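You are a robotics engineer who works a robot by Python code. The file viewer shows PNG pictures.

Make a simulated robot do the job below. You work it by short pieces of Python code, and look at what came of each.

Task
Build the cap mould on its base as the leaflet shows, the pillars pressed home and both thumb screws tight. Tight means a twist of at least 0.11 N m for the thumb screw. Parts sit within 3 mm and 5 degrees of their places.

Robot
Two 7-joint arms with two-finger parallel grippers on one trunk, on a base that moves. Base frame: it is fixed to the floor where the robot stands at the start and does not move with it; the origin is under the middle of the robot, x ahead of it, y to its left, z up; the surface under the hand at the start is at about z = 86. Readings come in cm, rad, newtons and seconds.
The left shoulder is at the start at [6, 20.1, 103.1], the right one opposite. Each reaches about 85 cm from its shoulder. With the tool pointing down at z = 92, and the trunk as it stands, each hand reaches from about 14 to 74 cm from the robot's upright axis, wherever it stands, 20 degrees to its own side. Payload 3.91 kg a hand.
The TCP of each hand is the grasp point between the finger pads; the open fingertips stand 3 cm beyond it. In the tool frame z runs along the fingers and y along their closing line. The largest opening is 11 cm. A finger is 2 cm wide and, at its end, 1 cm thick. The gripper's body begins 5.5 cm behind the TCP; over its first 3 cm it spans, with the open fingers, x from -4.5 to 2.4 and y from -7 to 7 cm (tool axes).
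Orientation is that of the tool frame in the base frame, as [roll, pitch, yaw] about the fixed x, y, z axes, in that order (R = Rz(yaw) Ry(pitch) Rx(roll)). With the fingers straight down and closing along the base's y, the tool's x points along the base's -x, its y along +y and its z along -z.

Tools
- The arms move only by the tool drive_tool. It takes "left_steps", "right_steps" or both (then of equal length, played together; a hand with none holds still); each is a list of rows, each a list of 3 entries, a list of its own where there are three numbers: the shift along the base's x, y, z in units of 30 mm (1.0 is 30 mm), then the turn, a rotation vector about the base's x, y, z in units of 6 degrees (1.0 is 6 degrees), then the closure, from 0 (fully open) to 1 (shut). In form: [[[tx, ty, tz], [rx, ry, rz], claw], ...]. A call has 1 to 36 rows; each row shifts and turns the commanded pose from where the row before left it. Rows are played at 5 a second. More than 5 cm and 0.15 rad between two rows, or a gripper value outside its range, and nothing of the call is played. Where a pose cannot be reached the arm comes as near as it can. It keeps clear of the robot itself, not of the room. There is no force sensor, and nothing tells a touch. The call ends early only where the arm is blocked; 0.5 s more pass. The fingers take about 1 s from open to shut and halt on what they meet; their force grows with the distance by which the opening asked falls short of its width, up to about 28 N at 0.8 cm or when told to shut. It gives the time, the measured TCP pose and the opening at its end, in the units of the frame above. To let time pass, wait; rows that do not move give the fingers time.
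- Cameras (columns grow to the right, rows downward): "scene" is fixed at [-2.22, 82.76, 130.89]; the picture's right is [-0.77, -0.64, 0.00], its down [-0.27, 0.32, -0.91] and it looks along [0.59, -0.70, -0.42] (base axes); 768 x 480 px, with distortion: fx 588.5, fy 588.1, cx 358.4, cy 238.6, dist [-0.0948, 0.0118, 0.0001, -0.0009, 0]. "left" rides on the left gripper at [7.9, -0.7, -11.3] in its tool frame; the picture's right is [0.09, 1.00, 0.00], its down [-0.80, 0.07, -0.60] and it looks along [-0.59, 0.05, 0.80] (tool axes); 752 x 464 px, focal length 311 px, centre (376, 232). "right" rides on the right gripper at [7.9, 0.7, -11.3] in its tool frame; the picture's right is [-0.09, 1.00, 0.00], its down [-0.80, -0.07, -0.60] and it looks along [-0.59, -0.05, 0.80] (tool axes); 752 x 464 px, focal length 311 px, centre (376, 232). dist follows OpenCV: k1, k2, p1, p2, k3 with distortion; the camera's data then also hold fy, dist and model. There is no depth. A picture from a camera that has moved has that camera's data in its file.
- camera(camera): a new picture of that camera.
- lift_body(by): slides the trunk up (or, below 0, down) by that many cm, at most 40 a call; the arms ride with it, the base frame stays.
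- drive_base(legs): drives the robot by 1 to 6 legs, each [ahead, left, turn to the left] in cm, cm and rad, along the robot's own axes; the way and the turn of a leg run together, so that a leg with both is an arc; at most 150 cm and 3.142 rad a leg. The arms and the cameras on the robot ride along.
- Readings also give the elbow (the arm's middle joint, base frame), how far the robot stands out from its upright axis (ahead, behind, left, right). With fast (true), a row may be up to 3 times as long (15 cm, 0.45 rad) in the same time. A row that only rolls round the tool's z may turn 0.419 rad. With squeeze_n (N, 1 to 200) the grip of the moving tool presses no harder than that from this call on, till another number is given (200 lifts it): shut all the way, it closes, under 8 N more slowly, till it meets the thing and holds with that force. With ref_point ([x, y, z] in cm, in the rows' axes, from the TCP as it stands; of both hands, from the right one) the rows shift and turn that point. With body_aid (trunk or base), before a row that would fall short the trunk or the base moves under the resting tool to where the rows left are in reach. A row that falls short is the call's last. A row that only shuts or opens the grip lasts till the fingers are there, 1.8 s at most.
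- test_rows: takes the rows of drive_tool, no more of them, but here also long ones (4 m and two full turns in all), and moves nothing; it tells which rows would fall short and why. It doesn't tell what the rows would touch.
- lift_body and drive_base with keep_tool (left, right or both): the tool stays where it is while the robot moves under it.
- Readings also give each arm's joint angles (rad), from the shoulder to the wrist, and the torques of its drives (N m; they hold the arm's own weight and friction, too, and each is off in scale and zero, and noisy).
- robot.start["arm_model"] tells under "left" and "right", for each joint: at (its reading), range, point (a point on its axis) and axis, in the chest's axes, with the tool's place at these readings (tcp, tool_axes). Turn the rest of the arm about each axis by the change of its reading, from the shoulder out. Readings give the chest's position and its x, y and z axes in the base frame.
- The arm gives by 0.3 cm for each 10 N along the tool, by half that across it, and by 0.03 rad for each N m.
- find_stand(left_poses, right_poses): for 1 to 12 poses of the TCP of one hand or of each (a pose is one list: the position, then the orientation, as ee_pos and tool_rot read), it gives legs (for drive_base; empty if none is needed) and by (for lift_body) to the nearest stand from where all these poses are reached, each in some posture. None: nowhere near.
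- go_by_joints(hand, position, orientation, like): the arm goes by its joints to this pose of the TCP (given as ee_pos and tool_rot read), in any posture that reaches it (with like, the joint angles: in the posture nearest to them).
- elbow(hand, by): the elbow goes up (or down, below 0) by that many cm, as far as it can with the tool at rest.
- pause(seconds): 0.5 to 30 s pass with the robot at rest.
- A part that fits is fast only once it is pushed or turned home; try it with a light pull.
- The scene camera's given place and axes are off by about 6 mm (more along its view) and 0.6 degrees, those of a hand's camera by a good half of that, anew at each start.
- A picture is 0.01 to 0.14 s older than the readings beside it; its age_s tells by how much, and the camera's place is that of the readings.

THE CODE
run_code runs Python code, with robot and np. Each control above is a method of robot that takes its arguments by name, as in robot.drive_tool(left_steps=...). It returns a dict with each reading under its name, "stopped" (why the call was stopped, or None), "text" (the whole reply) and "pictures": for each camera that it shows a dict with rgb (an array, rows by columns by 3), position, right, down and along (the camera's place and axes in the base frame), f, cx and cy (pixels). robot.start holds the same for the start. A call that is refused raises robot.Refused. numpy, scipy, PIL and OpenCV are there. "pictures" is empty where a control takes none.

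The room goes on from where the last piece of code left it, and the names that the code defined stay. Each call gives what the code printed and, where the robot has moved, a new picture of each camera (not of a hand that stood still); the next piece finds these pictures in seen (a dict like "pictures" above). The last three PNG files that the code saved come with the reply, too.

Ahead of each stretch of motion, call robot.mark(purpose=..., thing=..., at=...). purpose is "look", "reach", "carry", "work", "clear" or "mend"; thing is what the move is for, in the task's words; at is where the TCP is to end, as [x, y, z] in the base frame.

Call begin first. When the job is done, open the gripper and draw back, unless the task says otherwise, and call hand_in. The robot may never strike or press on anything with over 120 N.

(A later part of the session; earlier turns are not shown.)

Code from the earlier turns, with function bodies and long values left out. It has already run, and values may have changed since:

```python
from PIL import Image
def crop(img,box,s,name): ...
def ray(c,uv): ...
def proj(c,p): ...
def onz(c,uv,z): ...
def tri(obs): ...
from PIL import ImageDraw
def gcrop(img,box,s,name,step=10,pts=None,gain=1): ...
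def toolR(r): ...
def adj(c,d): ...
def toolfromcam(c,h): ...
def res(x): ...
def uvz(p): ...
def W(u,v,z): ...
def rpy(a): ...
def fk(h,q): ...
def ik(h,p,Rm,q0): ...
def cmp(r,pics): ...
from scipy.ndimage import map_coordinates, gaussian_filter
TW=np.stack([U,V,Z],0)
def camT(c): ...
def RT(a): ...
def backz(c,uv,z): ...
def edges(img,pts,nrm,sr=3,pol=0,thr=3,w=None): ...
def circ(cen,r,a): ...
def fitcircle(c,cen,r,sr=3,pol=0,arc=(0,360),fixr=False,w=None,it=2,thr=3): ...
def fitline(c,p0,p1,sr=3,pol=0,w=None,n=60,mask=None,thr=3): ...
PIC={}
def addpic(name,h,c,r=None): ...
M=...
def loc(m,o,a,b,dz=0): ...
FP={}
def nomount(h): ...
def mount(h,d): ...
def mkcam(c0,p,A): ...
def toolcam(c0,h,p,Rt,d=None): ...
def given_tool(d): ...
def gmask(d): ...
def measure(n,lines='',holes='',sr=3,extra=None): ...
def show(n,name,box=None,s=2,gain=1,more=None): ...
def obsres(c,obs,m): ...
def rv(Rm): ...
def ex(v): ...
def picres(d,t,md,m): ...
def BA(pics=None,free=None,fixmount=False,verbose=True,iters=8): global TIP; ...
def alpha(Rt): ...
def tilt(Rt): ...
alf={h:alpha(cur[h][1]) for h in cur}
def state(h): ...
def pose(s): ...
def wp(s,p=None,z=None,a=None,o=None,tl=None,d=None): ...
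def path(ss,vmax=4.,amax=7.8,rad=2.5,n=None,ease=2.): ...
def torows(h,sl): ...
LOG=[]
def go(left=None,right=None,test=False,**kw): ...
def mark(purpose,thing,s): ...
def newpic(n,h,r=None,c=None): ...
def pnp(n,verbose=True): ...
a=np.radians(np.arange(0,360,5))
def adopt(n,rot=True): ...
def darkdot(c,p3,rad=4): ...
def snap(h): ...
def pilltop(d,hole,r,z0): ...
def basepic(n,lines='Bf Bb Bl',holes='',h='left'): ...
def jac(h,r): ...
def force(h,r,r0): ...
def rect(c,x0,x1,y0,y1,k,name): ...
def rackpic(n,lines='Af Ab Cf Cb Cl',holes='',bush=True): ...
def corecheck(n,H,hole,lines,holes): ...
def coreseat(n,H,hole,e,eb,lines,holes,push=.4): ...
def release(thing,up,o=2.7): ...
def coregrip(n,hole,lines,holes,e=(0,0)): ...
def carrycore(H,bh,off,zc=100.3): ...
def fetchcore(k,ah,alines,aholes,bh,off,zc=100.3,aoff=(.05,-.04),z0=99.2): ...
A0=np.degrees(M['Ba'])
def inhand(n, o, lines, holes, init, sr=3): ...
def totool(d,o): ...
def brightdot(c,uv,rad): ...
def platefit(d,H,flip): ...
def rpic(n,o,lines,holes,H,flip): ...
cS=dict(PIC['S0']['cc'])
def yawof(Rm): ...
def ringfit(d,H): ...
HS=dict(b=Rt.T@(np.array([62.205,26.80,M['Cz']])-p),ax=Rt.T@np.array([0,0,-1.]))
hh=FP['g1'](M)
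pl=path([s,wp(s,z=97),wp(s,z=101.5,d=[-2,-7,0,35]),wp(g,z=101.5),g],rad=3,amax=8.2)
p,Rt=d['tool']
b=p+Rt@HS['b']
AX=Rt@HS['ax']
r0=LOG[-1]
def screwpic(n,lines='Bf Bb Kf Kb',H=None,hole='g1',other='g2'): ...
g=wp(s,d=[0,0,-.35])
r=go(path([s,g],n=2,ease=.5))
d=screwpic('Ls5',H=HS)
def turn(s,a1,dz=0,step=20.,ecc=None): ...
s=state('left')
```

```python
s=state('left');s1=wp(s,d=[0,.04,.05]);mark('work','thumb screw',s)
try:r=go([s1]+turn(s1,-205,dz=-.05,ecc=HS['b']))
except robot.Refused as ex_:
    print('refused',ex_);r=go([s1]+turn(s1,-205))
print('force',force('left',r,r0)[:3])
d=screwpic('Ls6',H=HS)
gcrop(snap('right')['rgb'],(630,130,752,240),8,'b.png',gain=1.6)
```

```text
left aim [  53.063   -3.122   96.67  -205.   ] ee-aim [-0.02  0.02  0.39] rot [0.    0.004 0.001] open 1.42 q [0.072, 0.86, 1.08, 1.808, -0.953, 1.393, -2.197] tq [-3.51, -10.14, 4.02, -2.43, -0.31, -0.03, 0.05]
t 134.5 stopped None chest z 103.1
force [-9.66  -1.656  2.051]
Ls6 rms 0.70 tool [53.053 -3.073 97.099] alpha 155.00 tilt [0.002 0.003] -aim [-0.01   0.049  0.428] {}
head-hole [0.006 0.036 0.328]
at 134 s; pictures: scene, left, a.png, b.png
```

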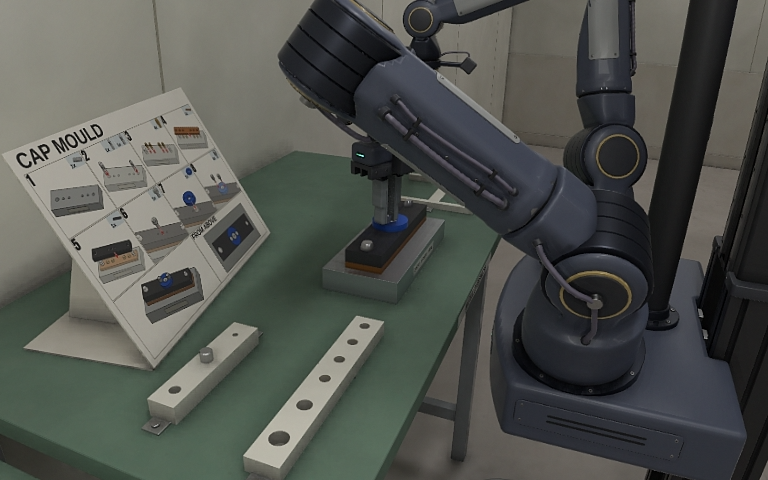

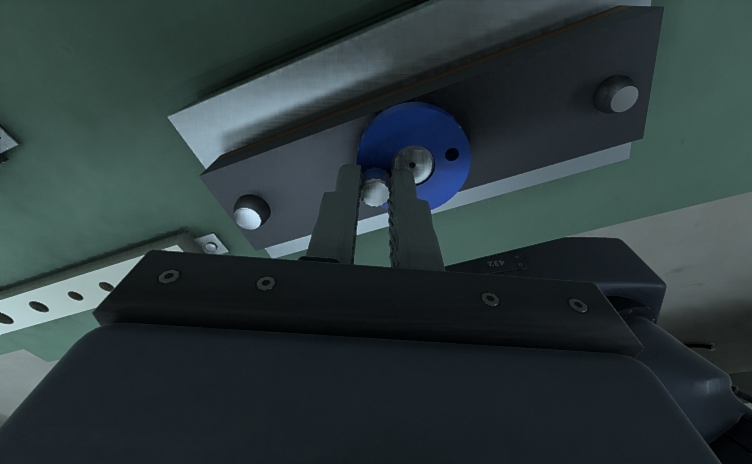

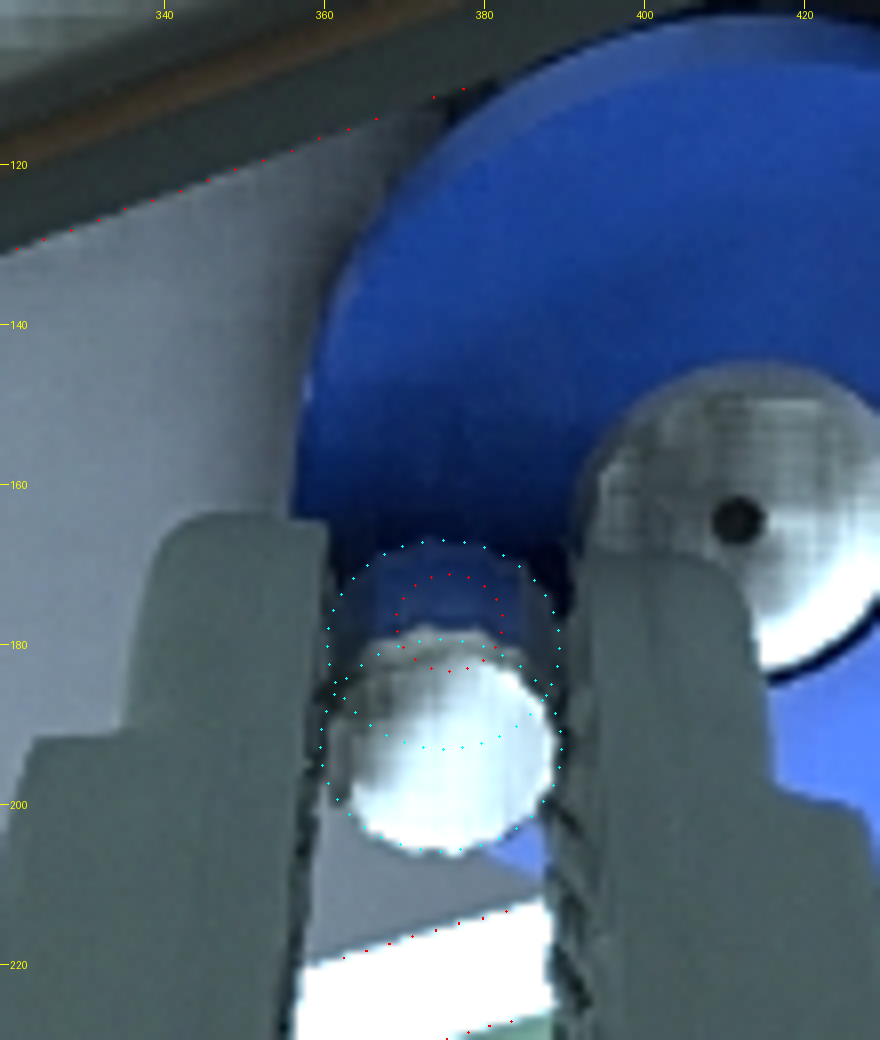

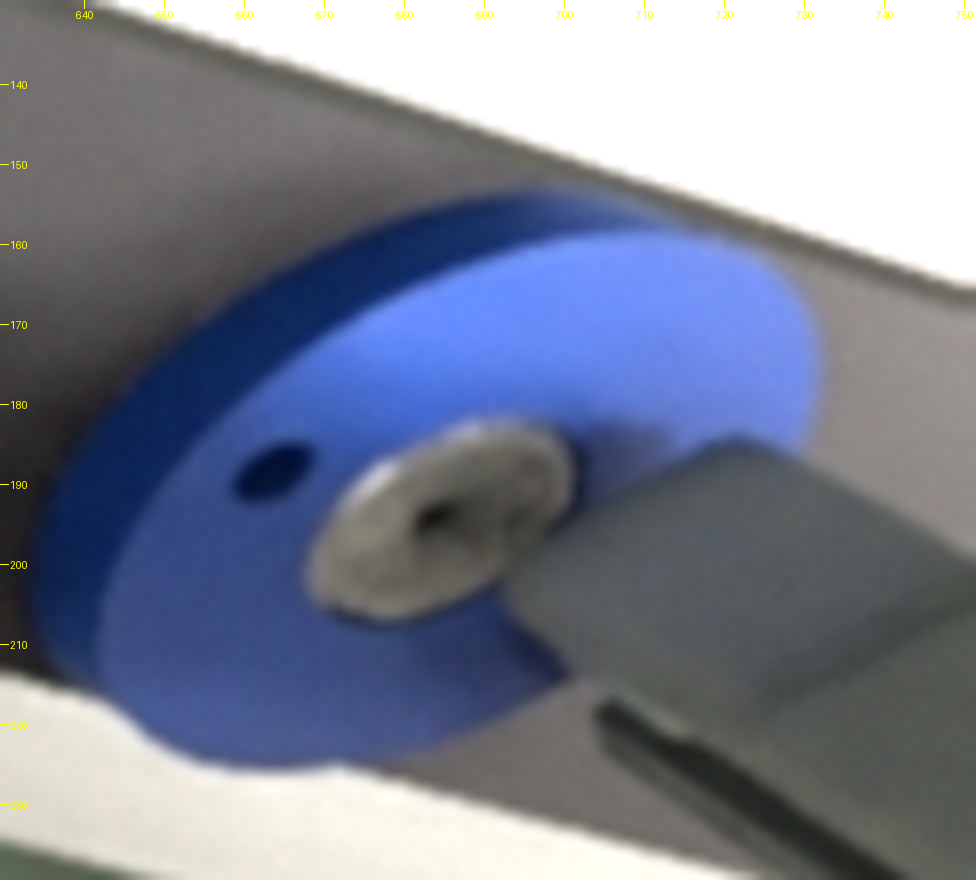

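```python
print('elbow',TW@np.array(r['left_elbow']))
def finepic(n,new=True,verbose=True):
    d=newpic(n,'left',c=snap('left')) if new else PIC[n]
    import io,contextlib
    with contextlib.redirect_stdout(io.StringIO()):
        for sr in(4,2):
            measure(n,'Bf Bb Kf Kb Bl Br Kl Kr','',sr=sr);mk=gmask(d)
            for k,rr in(('t1',.75),('t6',.55)):
                uv=proj(d['cc'],FP[k](M))
                if 15<uv[0]<737 and 15<uv[1]<449 and not mk[int(uv[1]),int(uv[0])]:
                    f=fitcircle(d['cc'],FP[k](M),rr,sr,pol=-1)
                    if f is not None and f['n']>40 and abs(f['r']-rr)<.06:f['sig']=.3;d['obs'][k]=f
            uv=proj(d['cc'],FP['bd'](M))
            if not mk[int(uv[1]),int(uv[0])]:d['obs']['bd']=darkdot(d['cc'],FP['bd'](M),5);d['obs']['bd']['sig']=.4
            pnp(n,False)
        for k in list(d['obs']):
            if abs(obsres(d['cc'],{k:d['obs'][k]},M)).max()>3.5:d['obs'].pop(k)
    pnp(n,verbose);return d
for n in('Ls5','Ls6'):d=finepic(n,False);print(list(d['obs']))
show('Ls6','a.png',(150,0,700,270),3,gain=1.6)
```

```text
elbow [ 47.183  27.021 123.22 ]
Ls5 rms 0.73 tool [53.085 -3.005 97.145] alpha 89.51 tilt [ 0.004 -0.002] -aim [-0.013  0.122  0.475] {}
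['Bf', 'Bb', 'Kf', 'Kb', 'bd']
Ls6 rms 0.94 tool [53.056 -3.083 97.088] alpha 155.03 tilt [0.001 0.004] -aim [-0.007  0.039  0.418] {}
['Bf', 'Bb', 'Kf', 'Kb', 'Br', 'Kl', 'Kr', 't1', 't6']
at 134 s; pictures: a.png
```

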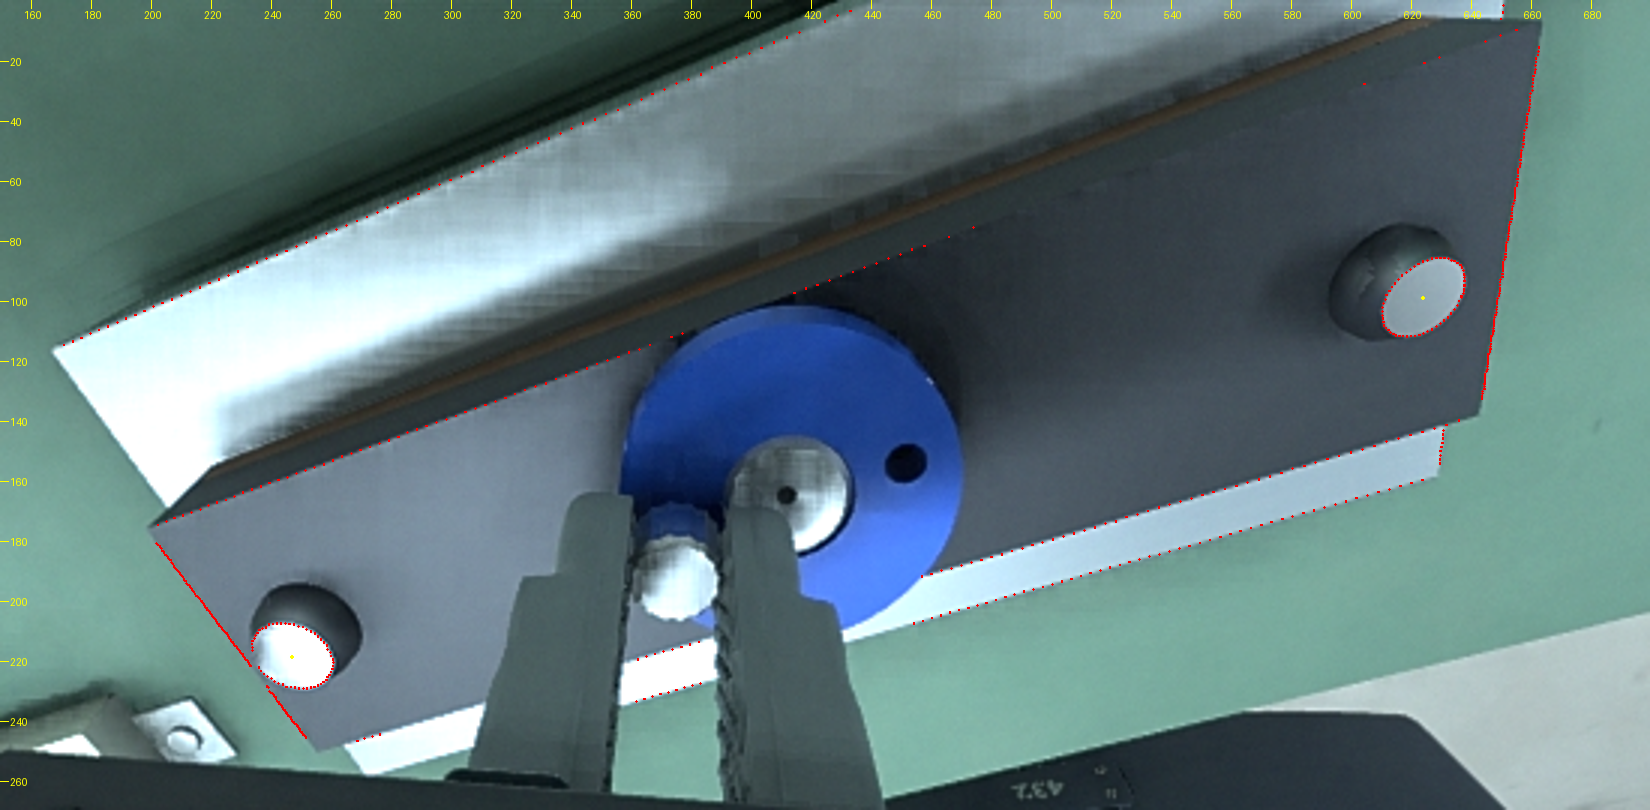

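```python
AX0=[53.11,-3.135]
def stroke(zaim,axy,a0=100,a1=-210,pre=.2,sink=.08,n=None):
    s=state('left');o1=wp(s,z=zaim,o=2.3);o1b=wp(o1)
    back=turn(wp(o1,p=axy),a0,step=22)
    c=wp(back[-1],o=0);p1=wp(c,d=[0,0,-pre])
    go([wp(s,z=zaim),o1]+back+[c]);rg=LOG[-1]
    dg=finepic(n+'g');ctop=headtop(dg)
    r=go(turn(c,a1,step=22,dz=0)[:0]+[wp(w,d=[0,0,-min(1,(i+1)/2)*pre-sink*i/15]) for i,w in enumerate(turn(c,a1,step=22))])
    d=finepic(n);headtop(d);return d
def headtop(d):
    p,Rt=d['tool'];c=d['cc']
    f=fitcircle(c,np.r_[p[:2],p[2]-1.9],.72,4,arc=(alpha(Rt)-65,alpha(Rt)+65),fixr=True,pol=0)
    print('   head top uv',None if f is None else (f['uv'],round(f['rms'],2)));return f
for n in('Ls5','Ls6'):headtop(PIC[n])
d=stroke(97.0,AX0,n='Ls7')
show('Ls7g','a.png',(320,100,430,230),6,gain=1.6);show('Ls7','b.png',(320,100,430,230),6,gain=1.6)
```

```text
head top uv (array([374.574, 193.216]), np.float64(0.18))
   head top uv (array([374.356, 193.094]), np.float64(0.16))
left aim [ 53.11   -3.135  97.    100.   ] ee-aim [ 0.107 -0.012  0.11 ] rot [ 0.004  0.003 -0.003] open 1.41 q [-0.686, 0.557, -0.024, 1.803, -0.304, 1.028, 2.594] tq [-2.86, -11.4, 1.44, -4.67, -0.28, 0.32, -0.02]
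t 139.5 stopped None chest z 103.06
Ls7g rms 0.67 tool [53.11  -3.132 97.124] alpha 99.84 tilt [0.003 0.005] -aim [0.    0.003 0.124] {}
   head top uv (array([374.389, 194.82 ]), np.float64(0.14))
left aim [  53.11    -3.135   96.72  -210.   ] ee-aim [0.088 0.026 0.26 ] rot [-0.002 -0.    -0.007] open 1.41 q [0.084, 0.871, 1.101, 1.808, -0.967, 1.401, -2.283] tq [-3.42, -10.6, 3.48, -2.29, -0.06, 0.48, -0.05]
t 143.2 stopped None chest z 103.04
Ls7 rms 0.95 tool [53.153 -3.147 97.058] alpha 149.62 tilt [-0.001  0.   ] -aim [ 0.043 -0.012  0.338] {'Bl': [2.5, -2.5]}
   head top uv (array([374.313, 194.622]), np.float64(0.31))
at 143 s; pictures: scene, left, a.png, b.png
```

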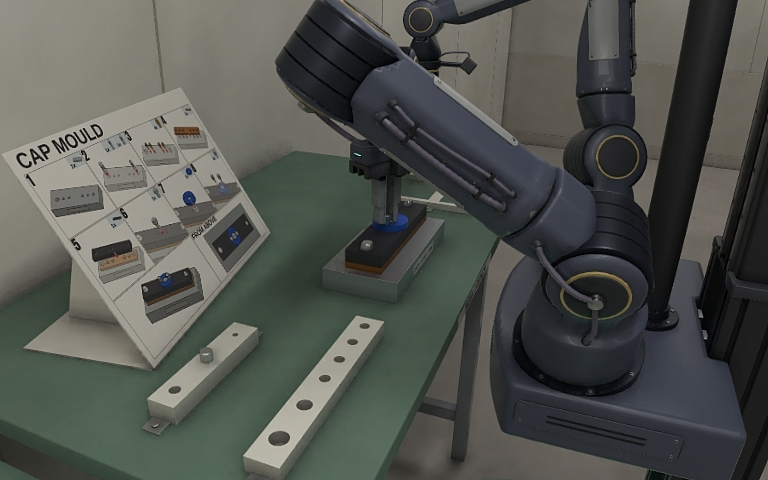

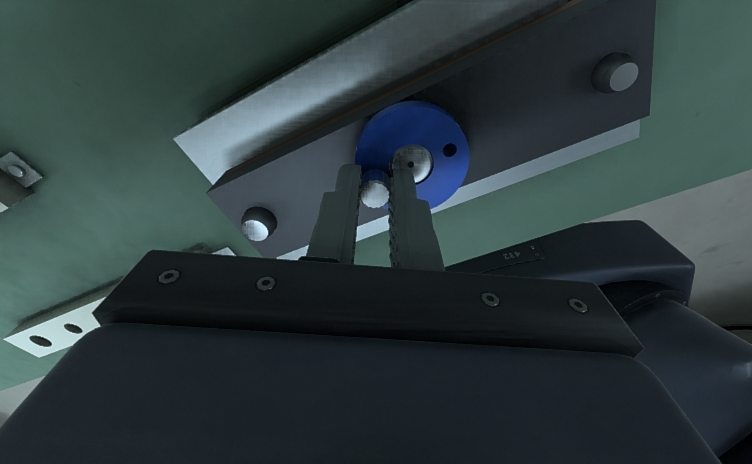

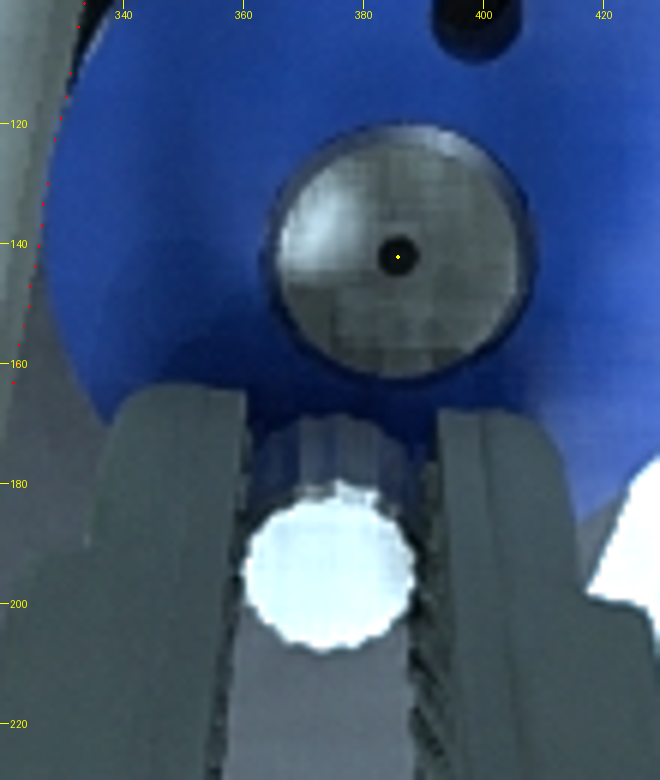

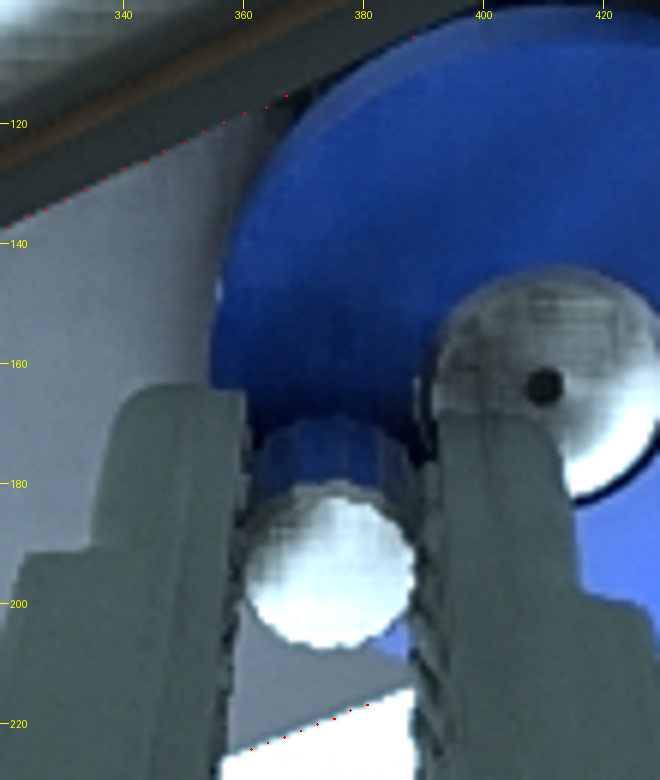

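```python
d=stroke(96.93,[53.1,-3.11],a0=105,a1=-220,n='Ls8');print('elbow',TW@np.array(LOG[-1]['left_elbow']))
if abs(LOG[-1]['left_joint torques'][6])<.14:
    d=stroke(96.86,[53.1,-3.11],a0=110,a1=-230,n='Ls9');print('elbow',TW@np.array(LOG[-1]['left_elbow']))
```

```text
left aim [ 53.1   -3.11  96.93 105.  ] ee-aim [-0.091  0.166  0.17 ] rot [ 0.004 -0.002 -0.   ] open 1.4 q [-0.698, 0.553, -0.038, 1.81, -0.305, 1.021, 2.683] tq [-3.87, -9.74, 1.86, -4.43, 0.04, -0.14, 0.0]
t 148.2 stopped None chest z 103.02
Ls8g rms 0.72 tool [53.044 -2.925 97.011] alpha 104.97 tilt [ 0.006 -0.002] -aim [-0.056  0.185  0.081] {}
   head top uv (array([374.629, 191.474]), np.float64(0.27))
left aim [  53.1    -3.11   96.65 -220.  ] ee-aim [-0.003 -0.019  0.24 ] rot [-0.002  0.007 -0.01 ] open 1.4 q [0.098, 0.892, 1.126, 1.812, -0.984, 1.419, -2.447] tq [-3.22, -10.68, 3.79, -2.86, -0.74, -0.14, -0.02]
t 151.8 stopped None chest z 103.1
Ls8 rms 1.12 tool [53.013 -3.023 96.896] alpha 139.59 tilt [-0.002  0.006] -aim [-0.087  0.087  0.246] {'Bl': [-3.4, -0.2], 'bd': [-2.7, -0.5]}
   head top uv (array([374.903, 191.951]), np.float64(0.19))
elbow [ 47.82   27.405 122.   ]
left aim [ 53.1   -3.11  96.86 110.  ] ee-aim [0.047 0.007 0.   ] rot [ 0.001 -0.    -0.008] open 1.4 q [-0.721, 0.557, -0.073, 1.813, -0.283, 1.007, 2.744] tq [-3.5, -10.16, 1.58, -5.46, -0.25, -0.17, -0.03]
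t 156.9 stopped None chest z 103.09
Ls9g rms 0.82 tool [53.058 -2.954 96.857] alpha 109.60 tilt [0.002 0.   ] -aim [-0.042  0.156 -0.003] {'Kb': [0.3, 2.6]}
   head top uv (array([374.669, 192.491]), np.float64(0.21))
left aim [  53.1     -3.11    96.575 -230.   ] ee-aim [0.014 0.101 0.195] rot [-0.001 -0.    -0.006] open 1.4 q [0.112, 0.918, 1.159, 1.815, -1.012, 1.442, -2.601] tq [-3.92, -10.43, 4.12, -2.7, -0.44, -0.02, -0.02]
t 160.9 stopped None chest z 103.01
Ls9 rms 0.84 tool [53.024 -3.008 96.759] alpha 129.66 tilt [-0.003  0.001] -aim [-0.076  0.102  0.185] {}
   head top uv (array([374.768, 192.875]), np.float64(0.19))
elbow [ 48.322  27.465 121.02 ]
at 161 s; pictures: scene, left
```

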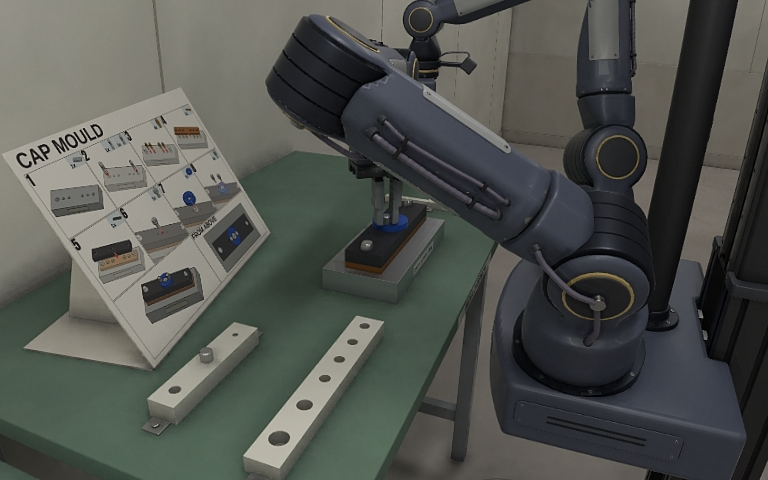

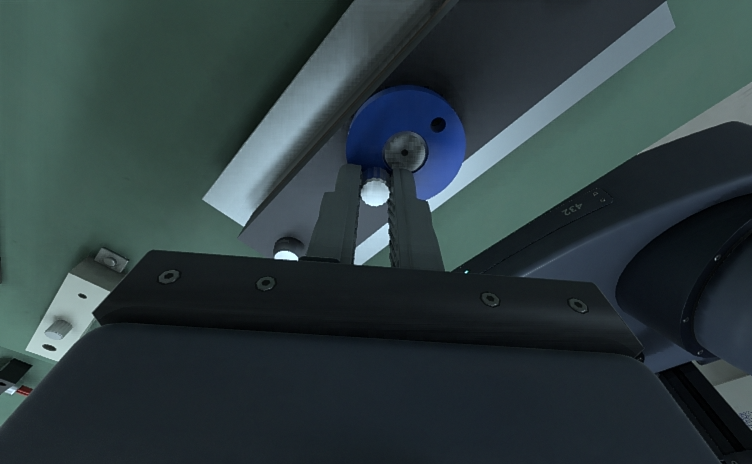

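```python
def regrip(zaim,axy,a0,n):
    s=state('left');o1=wp(s,z=zaim,o=2.3);back=turn(wp(o1,p=axy),a0,step=22);c=wp(back[-1],o=0)
    go([wp(s,z=zaim),o1]+back+[c]);d=finepic(n);headtop(d);return d
def tighten(n,step=80,amin=-235,lim=.15):
    k=0
    while alf['left']-step>=amin:
        s=state('left');r=go(turn(s,s[3]-step,step=20));k+=1
        d=finepic(n+'_%d'%k);headtop(d);print('   TQ7',r['left_joint torques'][6])
        if abs(r['left_joint torques'][6])>=lim:break
    return d
regrip(96.78,[53.1,-3.13],85,'Ls10g')
d=tighten('Ls10')
```

```text
left aim [53.1  -3.13 96.78 85.  ] ee-aim [ 0.066  0.251 -0.05 ] rot [ 0.005  0.005 -0.005] open 1.42 q [-0.649, 0.559, 0.016, 1.812, -0.333, 1.021, 2.349] tq [-4.12, -10.29, 2.32, -4.3, 0.2, 0.1, 0.0]
t 165.9 stopped None chest z 103.02
Ls10g rms 0.68 tool [53.117 -2.896 96.677] alpha 84.68 tilt [0.005 0.004] -aim [ 0.017  0.234 -0.103] {}
   head top uv (array([374.927, 192.813]), np.float64(0.21))
left aim [53.1  -3.13 96.78  5.  ] ee-aim [0.192 0.085 0.02 ] rot [-0.004 -0.007 -0.01 ] open 1.42 q [-0.396, 0.583, 0.353, 1.817, -0.527, 1.07, 1.117] tq [-5.13, -9.83, 2.59, -2.83, 0.56, 0.84, -0.02]
t 167.4 stopped None chest z 103.04
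Ls10_1 rms 0.78 tool [53.261 -3.054 96.67 ] alpha 4.49 tilt [-0.003 -0.007] -aim [ 0.161  0.076 -0.11 ] {}
   head top uv (array([375.31 , 193.712]), np.float64(0.26))
   TQ7 -0.02
left aim [ 53.1   -3.13  96.78 -75.  ] ee-aim [ 0.059  0.096 -0.04 ] rot [-0.002 -0.002 -0.007] open 1.4 q [-0.18, 0.653, 0.654, 1.817, -0.689, 1.162, -0.141] tq [-3.74, -12.24, 3.75, -4.08, -0.14, 0.41, -0.01]
t 168.8 stopped None chest z 103.05
Ls10_2 rms 1.05 tool [53.127 -3.071 96.662] alpha -75.38 tilt [-0.003  0.002] -aim [ 0.027  0.059 -0.118] {}
   head top uv (array([374.266, 195.577]), np.float64(0.25))
   TQ7 -0.01
left aim [  53.1    -3.13   96.78 -155.  ] ee-aim [ 0.197  0.199 -0.05 ] rot [ 0.     0.003 -0.003] open 1.44 q [-0.003, 0.771, 0.927, 1.813, -0.86, 1.29, -1.401] tq [-4.69, -11.75, 5.45, -2.98, 0.21, 0.31, -0.05]
t 170.1 stopped None chest z 103.15
Ls10_3 rms 1.03 tool [53.241 -3.016 96.682] alpha -155.22 tilt [0.    0.003] -aim [ 0.141  0.114 -0.098] {'Kf': [-2.2, -2.8]}
   head top uv (array([374.232, 198.365]), np.float64(0.28))
   TQ7 -0.05
left aim [  53.1    -3.13   96.78 -235.  ] ee-aim [-0.04   0.181 -0.09 ] rot [ 0.002  0.004 -0.007] open 1.42 q [0.117, 0.93, 1.169, 1.813, -1.021, 1.456, -2.681] tq [-3.88, -12.15, 4.73, -2.89, -0.4, 0.28, -0.08]
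t 171.4 stopped None chest z 102.93
Ls10_4 rms 0.92 tool [53.077 -3.028 96.671] alpha 124.59 tilt [0.002 0.007] -aim [-0.023  0.102 -0.109] {}
   head top uv (array([374.469, 194.744]), np.float64(0.17))
   TQ7 -0.08
at 171 s; pictures: scene, left
```

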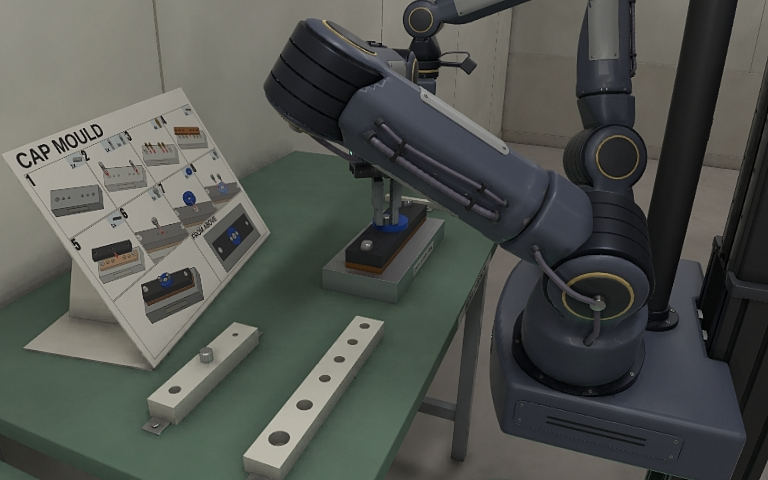

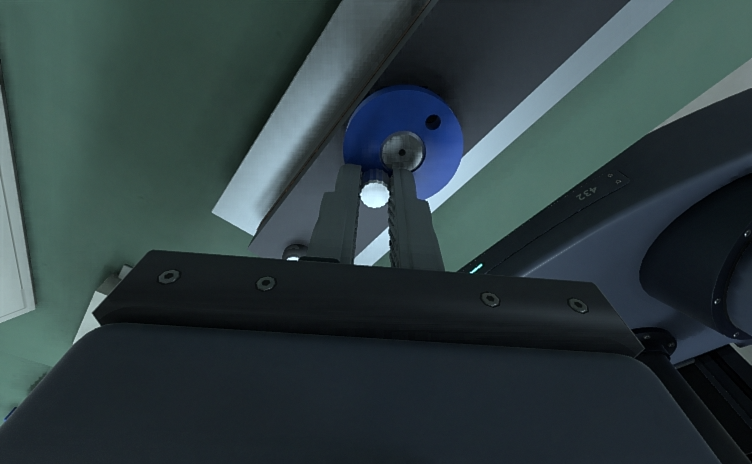

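```python
def strip(ns,name,box=(352,160,398,215),s=6,gain=1.3):
    ims=[]
    for n in ns:
        im=Image.fromarray(np.clip(PIC[n]['c']['rgb']*gain,0,255).astype(np.uint8)).crop(box).resize(((box[2]-box[0])*s,(box[3]-box[1])*s),Image.BICUBIC)
        ImageDraw.Draw(im).text((3,3),n,fill='yellow');ims.append(np.array(im))
    k=(len(ims)+1)//2
    if len(ims)%2:ims.append(ims[0]*0)
    Image.fromarray(np.vstack([np.hstack(ims[:k]),np.hstack(ims[k:])])).save(name)
strip(['Ls5','Ls6','Ls8g','Ls8','Ls9g','Ls9','Ls10g','Ls10_1','Ls10_2','Ls10_3','Ls10_4'],'a.png')
gcrop(snap('right')['rgb'],(630,130,752,240),8,'b.png',gain=1.6)
print([round(l['left_joint torques'][6],2) for l in LOG])
```

```text
[0.05, 0.04, -0.01, -0.06, 0.05, -0.03, 0.02, 0.01, 0.02, 0.06, 0.07, -0.02, -0.04, 0.07, 0.02, -0.03, 0.07, 0.06, 0.06, 0.07, 0.06, 0.06, 0.07, 0.06, -0.01, 0.06, 0.05, 0.05, -0.02, 0.03, 0.06, 0.07, 0.03, 0.08, 0.08, 0.04, 0.08, 0.0, 0.01, 0.02, 0.02, 0.0, 0.06, 0.03, 0.03, 0.02, 0.04, 0.0, 0.02, 0.04, -0.03, -0.02, 0.05, 0.03, 0.01, 0.03, 0.02, 0.01, -0.03, 0.06, -0.05, 0.05, -0.02, -0.05, 0.0, -0.02, -0.03, -0.02, 0.0, -0.02, -0.01, -0.05, -0.08]
at 171 s; pictures: a.png, b.png
```

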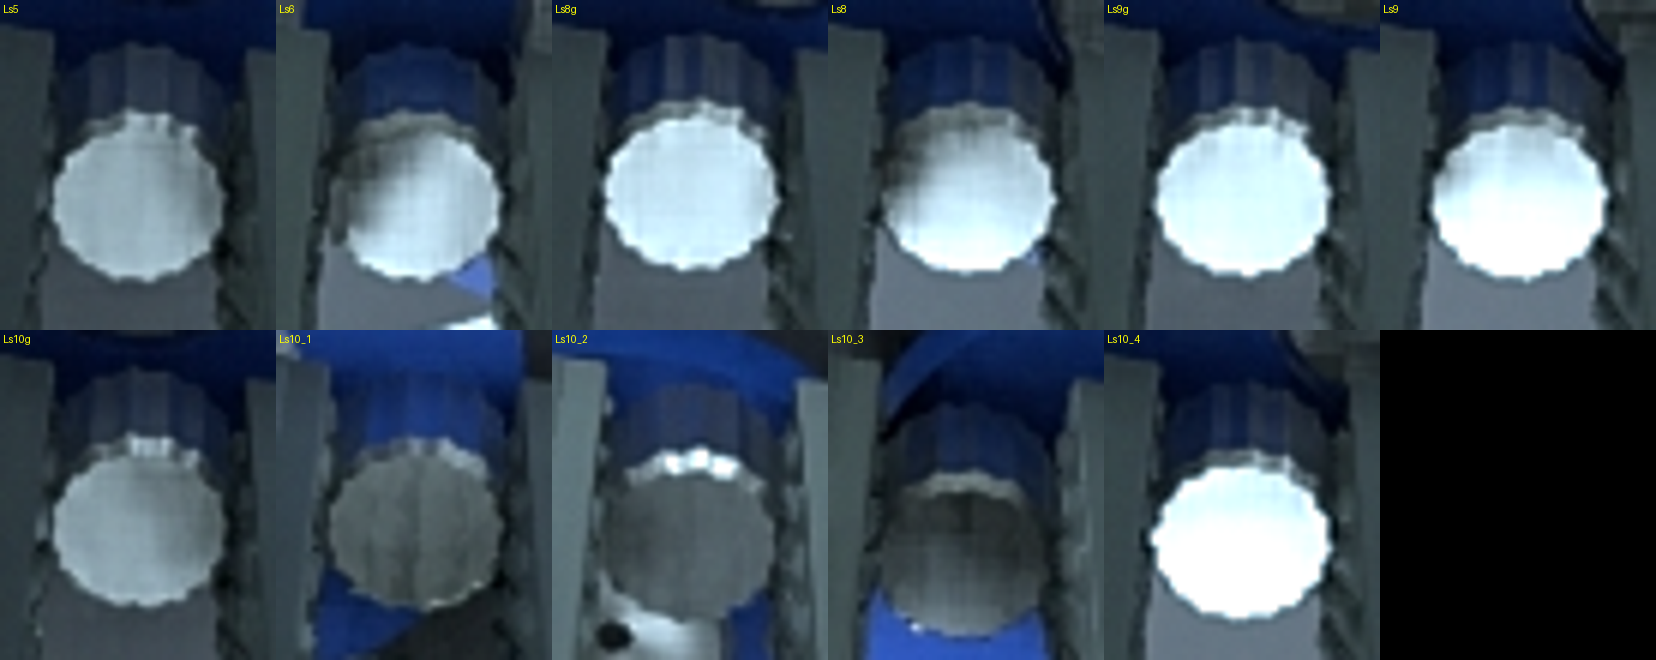

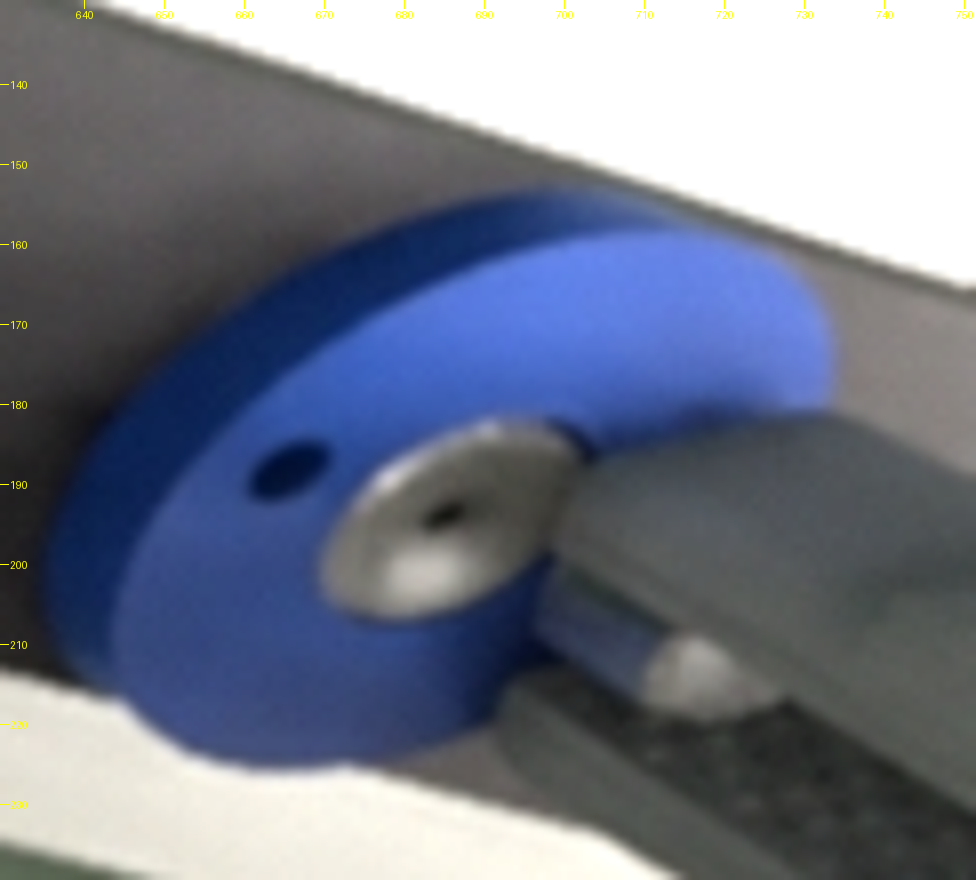

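```python
def knurl(n,N=None,c=None,cen=None):
    d=PIC[n];c=d['cc'];p,Rt=d['tool'];al=alpha(Rt)
    f=fitcircle(c,np.r_[p[:2],p[2]-1.85],.72,5,arc=(al-75,al+75),fixr=True)
    th_=np.radians(np.arange(al-60,al+60,1.));rr=np.arange(.55,.92,.01)
    P3=f['cen'][None,None]+rr[None,:,None]*np.stack([np.cos(th_),np.sin(th_),0*th_],1)[:,None]
    uv=proj(c,P3.reshape(-1,3));g=map_coordinates(c['rgb'].astype(float).mean(2),[uv[:,1],uv[:,0]],order=3).reshape(len(th_),len(rr))
    gi,go_=g[:,:4].mean(1),g[:,-6:].mean(1);gi,go_=gaussian_filter(gi,8),gaussian_filter(go_,8)
    w=abs(gi-go_);y=(np.clip((g-go_[:,None])/(gi-go_+1e-6)[:,None],-.3,1.3)).sum(1)*.01;y=(y-gaussian_filter(y,10))*np.minimum(w/20,1)
    return {k:(y*np.exp(-1j*k*th_)).mean()*2 for k in range(12,30)},al,f
for n in['Ls5','Ls6','Ls7g','Ls7','Ls8g','Ls8','Ls9g','Ls9','Ls10g','Ls10_1','Ls10_2','Ls10_3','Ls10_4']:
    F,al,f=knurl(n);k=max(F,key=lambda k:abs(F[k]))
    o,dr=ray(PIC[n]['cc'],f['uv']);ax_=np.array([53.1,-3.07]);t=(ax_-o[:2])@dr[:2]/(dr[:2]@dr[:2]);q=o+t*dr
    print(n,'al %.1f'%al,'N',k,'amp %.3f'%abs(F[k]),{N:('world %.1f hand %.1f'%((-np.degrees(np.angle(F[N]))/N)%(360/N),(-np.degrees(np.angle(F[N]))/N-al)%(360/N))) for N in(18,20)},q)
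```

```text
Ls5 al 89.5 N 17 amp 0.015 {18: 'world 0.9 hand 11.4', 20: 'world 12.7 hand 13.2'} [53.103 -3.07  95.294]
Ls6 al 155.0 N 18 amp 0.027 {18: 'world 7.3 hand 12.3', 20: 'world 4.3 hand 11.3'} [53.099 -3.073 95.182]
Ls7g al 99.8 N 16 amp 0.022 {18: 'world 19.5 hand 19.7', 20: 'world 0.3 hand 8.4'} [53.1  -3.07 95.21]
Ls7 al 149.6 N 16 amp 0.021 {18: 'world 8.5 hand 18.9', 20: 'world 8.3 hand 2.7'} [53.083 -3.104 95.071]
Ls8g al 105.0 N 16 amp 0.024 {18: 'world 4.8 hand 19.8', 20: 'world 1.4 hand 4.4'} [53.104 -3.069 95.161]
Ls8 al 139.6 N 16 amp 0.018 {18: 'world 4.1 hand 4.5', 20: 'world 4.4 hand 8.8'} [53.086 -3.09  94.984]
Ls9g al 109.6 N 17 amp 0.019 {18: 'world 18.1 hand 8.5', 20: 'world 10.6 hand 9.0'} [53.109 -3.066 95.037]
Ls9 al 129.7 N 17 amp 0.016 {18: 'world 19.4 hand 9.8', 20: 'world 18.0 hand 14.3'} [53.089 -3.081 94.916]
Ls10g al 84.7 N 17 amp 0.012 {18: 'world 15.7 hand 11.0', 20: 'world 8.0 hand 13.4'} [53.1   -3.07  94.976]
Ls10_1 al 4.5 N 16 amp 0.022 {18: 'world 10.1 hand 5.6', 20: 'world 0.5 hand 14.0'} [53.099 -3.062 95.038]
Ls10_2 al -75.4 N 15 amp 0.012 {18: 'world 12.3 hand 7.7', 20: 'world 8.7 hand 12.1'} [53.1   -3.07  94.936]
Ls10_3 al -155.2 N 16 amp 0.017 {18: 'world 18.6 hand 13.8', 20: 'world 15.5 hand 8.7'} [53.086 -3.043 94.971]
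Ls10_4 al 124.6 N 16 amp 0.018 {18: 'world 6.0 hand 1.4', 20: 'world 7.7 hand 9.1'} [53.103 -3.068 94.947]
at 171 s; pictures: none, as the robot has not moved
```

```python
s=state('left');r=go([wp(s,a=s[3]-x_) for x_ in(1.5,3,4.2,5.2,6,6.5)]);print(r['left_joint torques'][6])
d=finepic('Ls11');headtop(d)
strip(['Ls10_4','Ls11'],'a.png',s=10)
```

```text
left aim [  53.1    -3.13   96.78 -241.5 ] ee-aim [-0.047  0.193 -0.09 ] rot [-0.001  0.005  0.   ] open 1.42 q [0.126, 0.941, 1.185, 1.815, -1.031, 1.463, -2.78] tq [-3.76, -12.13, 4.81, -2.82, -0.61, 0.32, -0.15]
t 172.8 stopped None chest z 102.92
-0.15
Ls11 rms 0.93 tool [53.078 -3.004 96.661] alpha 118.59 tilt [-0.002  0.006] -aim [-0.022  0.126 -0.119] {}
   head top uv (array([374.673, 194.48 ]), np.float64(0.25))
at 173 s; pictures: scene, left, a.png
```

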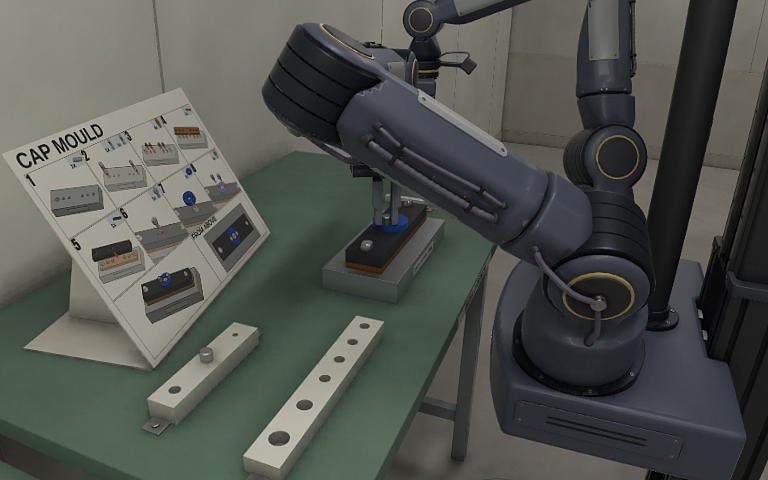

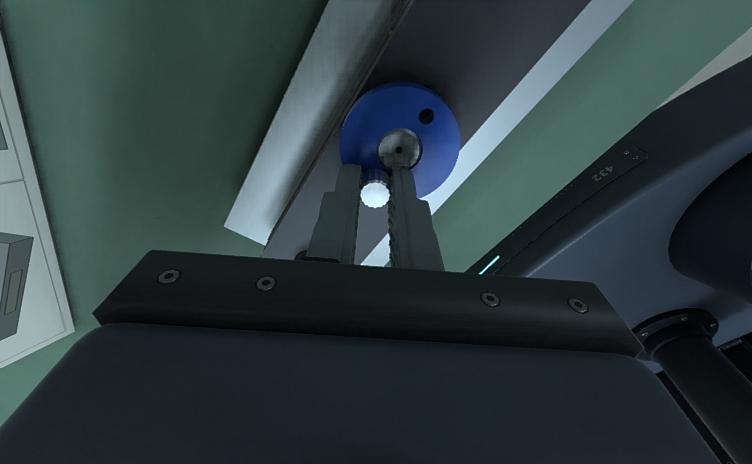

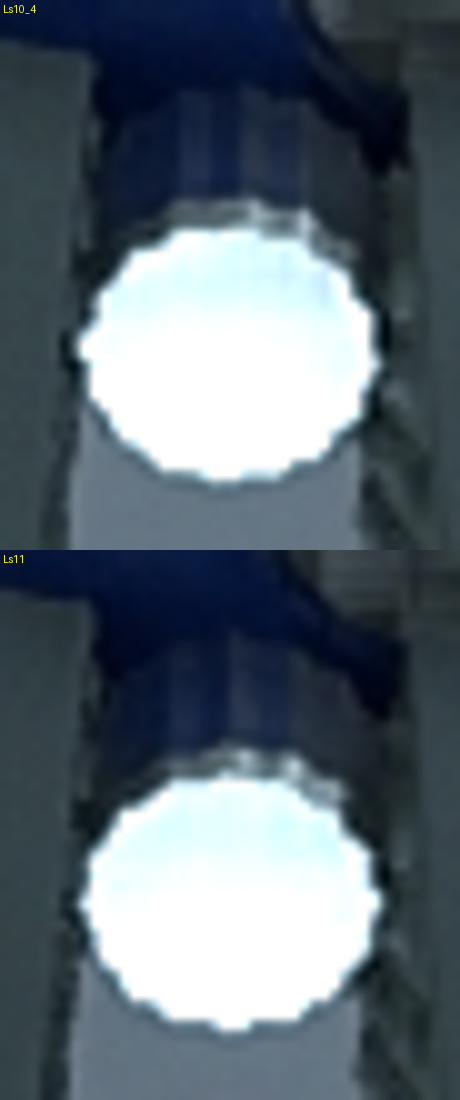

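```python
s=state('left');mark('clear','thumb screw',wp(s,z=101));go([wp(s,o=2.6)])
s=state('left');gL=wp(s,p=[62.24-.08,32.84,91.7],a=-90+A0,o=2.6)
mark('reach','second thumb screw',gL)
r=go(path([s,wp(s,z=101.5),wp(gL,z=99,a=-95),gL],rad=3,amax=8.2))
d=rackpic('Lt1','Af Ab Cf Cb Cl','a2 a3',bush=False)
c0=np.array([62.24,32.84,M['Cz']])
f=fitcircle(d['cc'],c0,.75,3,arc=(10,170),pol=1,fixr=True);print('base',f['cen'],f['r'],f['rms'])
f2=fitcircle(d['cc'],c0+[0,0,1.35],.72,3,arc=(200,340),pol=1,fixr=True);print('top',f2['cen'],f2['r'],f2['rms'])
d['obs']['x']=dict(e=np.r_[f['e'],f2['e']]);show('Lt1','a.png',(340,140,420,230),7,gain=1.3);d['obs'].pop('x')
gcrop(snap('right')['rgb'],(630,130,752,240),8,'b.png',gain=1.6)
```

```text
left aim [  53.1    -3.13   96.78 -241.5 ] ee-aim [ 0.05   0.267 -0.14 ] rot [-0.003  0.005 -0.01 ] open 2.62 q [0.127, 0.942, 1.185, 1.815, -1.033, 1.464, -2.794] tq [-5.48, -12.98, 5.63, -2.68, 0.08, -0.1, 0.08]
t 173.5 stopped None chest z 102.92
left aim [ 62.16   32.84   91.7   -90.175] ee-aim [ 0.071 -0.087  0.04 ] rot [-0.003  0.004 -0.008] open 2.62 q [0.805, 0.583, 0.766, 1.648, -0.826, 1.155, -1.328] tq [-4.89, -13.64, 4.46, -3.7, -0.02, 0.07, 0.06]
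t 179.2 stopped None chest z 102.96
Lt1 Cl none
Lt1 Cl none
Lt1 rms 0.46 tool [62.307 32.836 91.7  ] alpha -90.52 tilt [-0.002  0.003] -aim [ 0.147 -0.004 -0.   ] {}
base [62.237 32.823 88.377] 0.75 0.2241985504277358
top [62.229 32.876 89.727] 0.72 0.41599053910423245
at 179 s; pictures: scene, left, a.png, b.png
```

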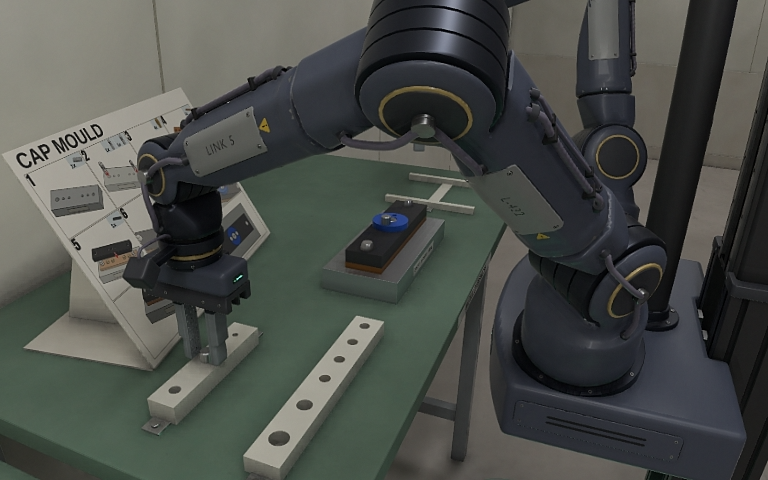

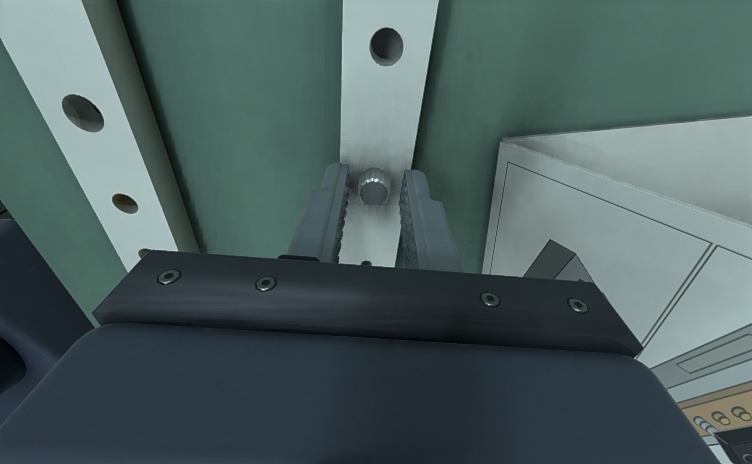

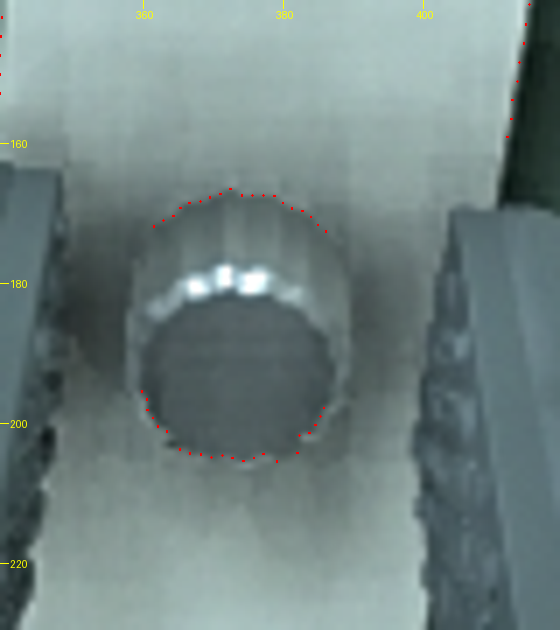

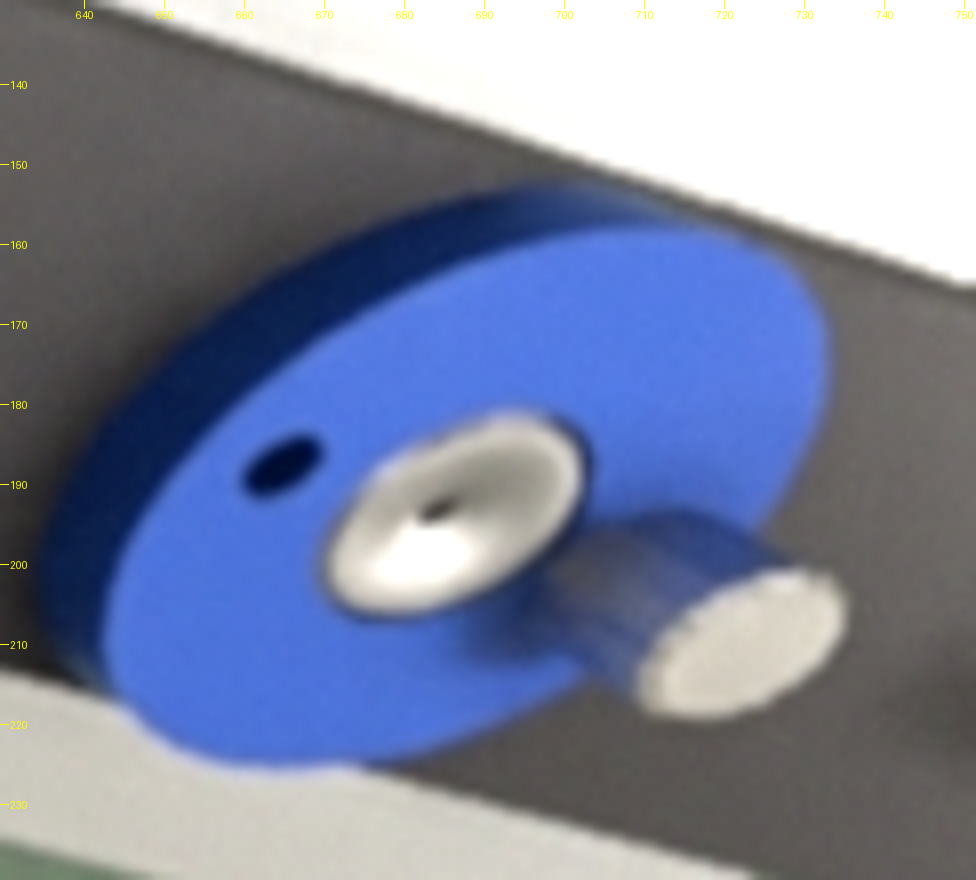

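```python
s=state('left');r=go([wp(s,o=0,d=[-.06,0,-.08])]);assert 1.2<r['left_opening']<1.6
d=rackpic('Lt2','Af Ab Cf Cb','a2 a3',bush=False);p,Rt=d['tool']
f=headtop(d);f1=fitcircle(d['cc'],c0,.75,3,arc=(40,140),pol=1,fixr=True);print('base',f1['cen'],f1['rms'])
HS2=dict(b=Rt.T@(np.r_[p[0]-.01,f1['cen'][1],M['Cz']]-p),ax=Rt.T@np.array([0,0,-1.]));print(HS2)
s=state('left');hh=FP['k4'](M)+[0,0,.99];g=wp(s,p=list(hh[:2]-(RT(105)@HS2['b'])[:2]-[0,.08])+[hh[2]+HS2['b'][2]+2.7],a=105)
mark('carry','second thumb screw',g)
r=go(path([s,wp(s,z=97),wp(s,z=101.8,d=[-2,-8,0,35]),wp(g,z=101.8),g],rad=3,amax=8.2))
d=finepic('Lt3');print(list(d['obs']))
f=fitcircle(d['cc'],hh,.345,3,w=[0,.3,1],arc=(190,380));print('ring hole - plate hole',f['cen']-hh,f['r'],f['rms'])
p,Rt=d['tool'];b=p+Rt@HS2['b'];AX=Rt@HS2['ax'];print('head-hole',b-hh,AX);headtop(d)
show('Lt3','a.png',(320,110,440,260),8,gain=1.6,more=[('cyan',circ(b,.75,a[::2])),('cyan',circ(b-1.35*AX,.72,a[::2])),('lime',circ(b+1.5*AX,.3,a[::4])),('red',circ(hh,.345,a[::4]))])
```

```text
left aim [ 62.1    32.84   91.62  -90.175] ee-aim [ 0.064 -0.034  0.   ] rot [-0.004  0.006 -0.008] open 1.4 q [0.808, 0.583, 0.766, 1.653, -0.826, 1.152, -1.33] tq [-4.69, -13.99, 4.71, -3.9, 0.03, 0.0, 0.04]
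t 180.0 stopped None chest z 102.96
Lt2 rms 0.49 tool [62.178 32.886 91.593] alpha -90.52 tilt [-0.002  0.005] -aim [ 0.078  0.046 -0.027] {}
   head top uv (array([374.875, 194.268]), np.float64(0.22))
base [62.144 32.841 88.377] 0.18171407856521882
{'b': array([-0.04 ,  0.007,  3.217]), 'ax': array([0.002, 0.005, 1.   ])}
left aim [ 53.108  -7.191  99.479 105.   ] ee-aim [ 0.152  0.105 -0.059] rot [-0.    -0.004 -0.01 ] open 1.4 q [-0.504, 0.621, 0.342, 1.688, -0.476, 1.171, 2.887] tq [-4.16, -11.52, 3.11, -4.89, 0.07, -0.04, 0.01]
t 186.8 stopped None chest z 103.01
Lt3 rms 0.87 tool [53.13  -7.063 99.415] alpha 104.44 tilt [-0.001 -0.001] -aim [ 0.022  0.129 -0.064] {}
['Bf', 'Bb', 'Kf', 'Kb']
ring hole - plate hole [-0.086 -0.058  0.   ] 0.3297617459931371 0.045798826083676344
head-hole [0.025 0.046 2.636] [-0.004 -0.004 -1.   ]
   head top uv (array([374.131, 194.893]), np.float64(0.18))
at 187 s; pictures: scene, left, a.png
```

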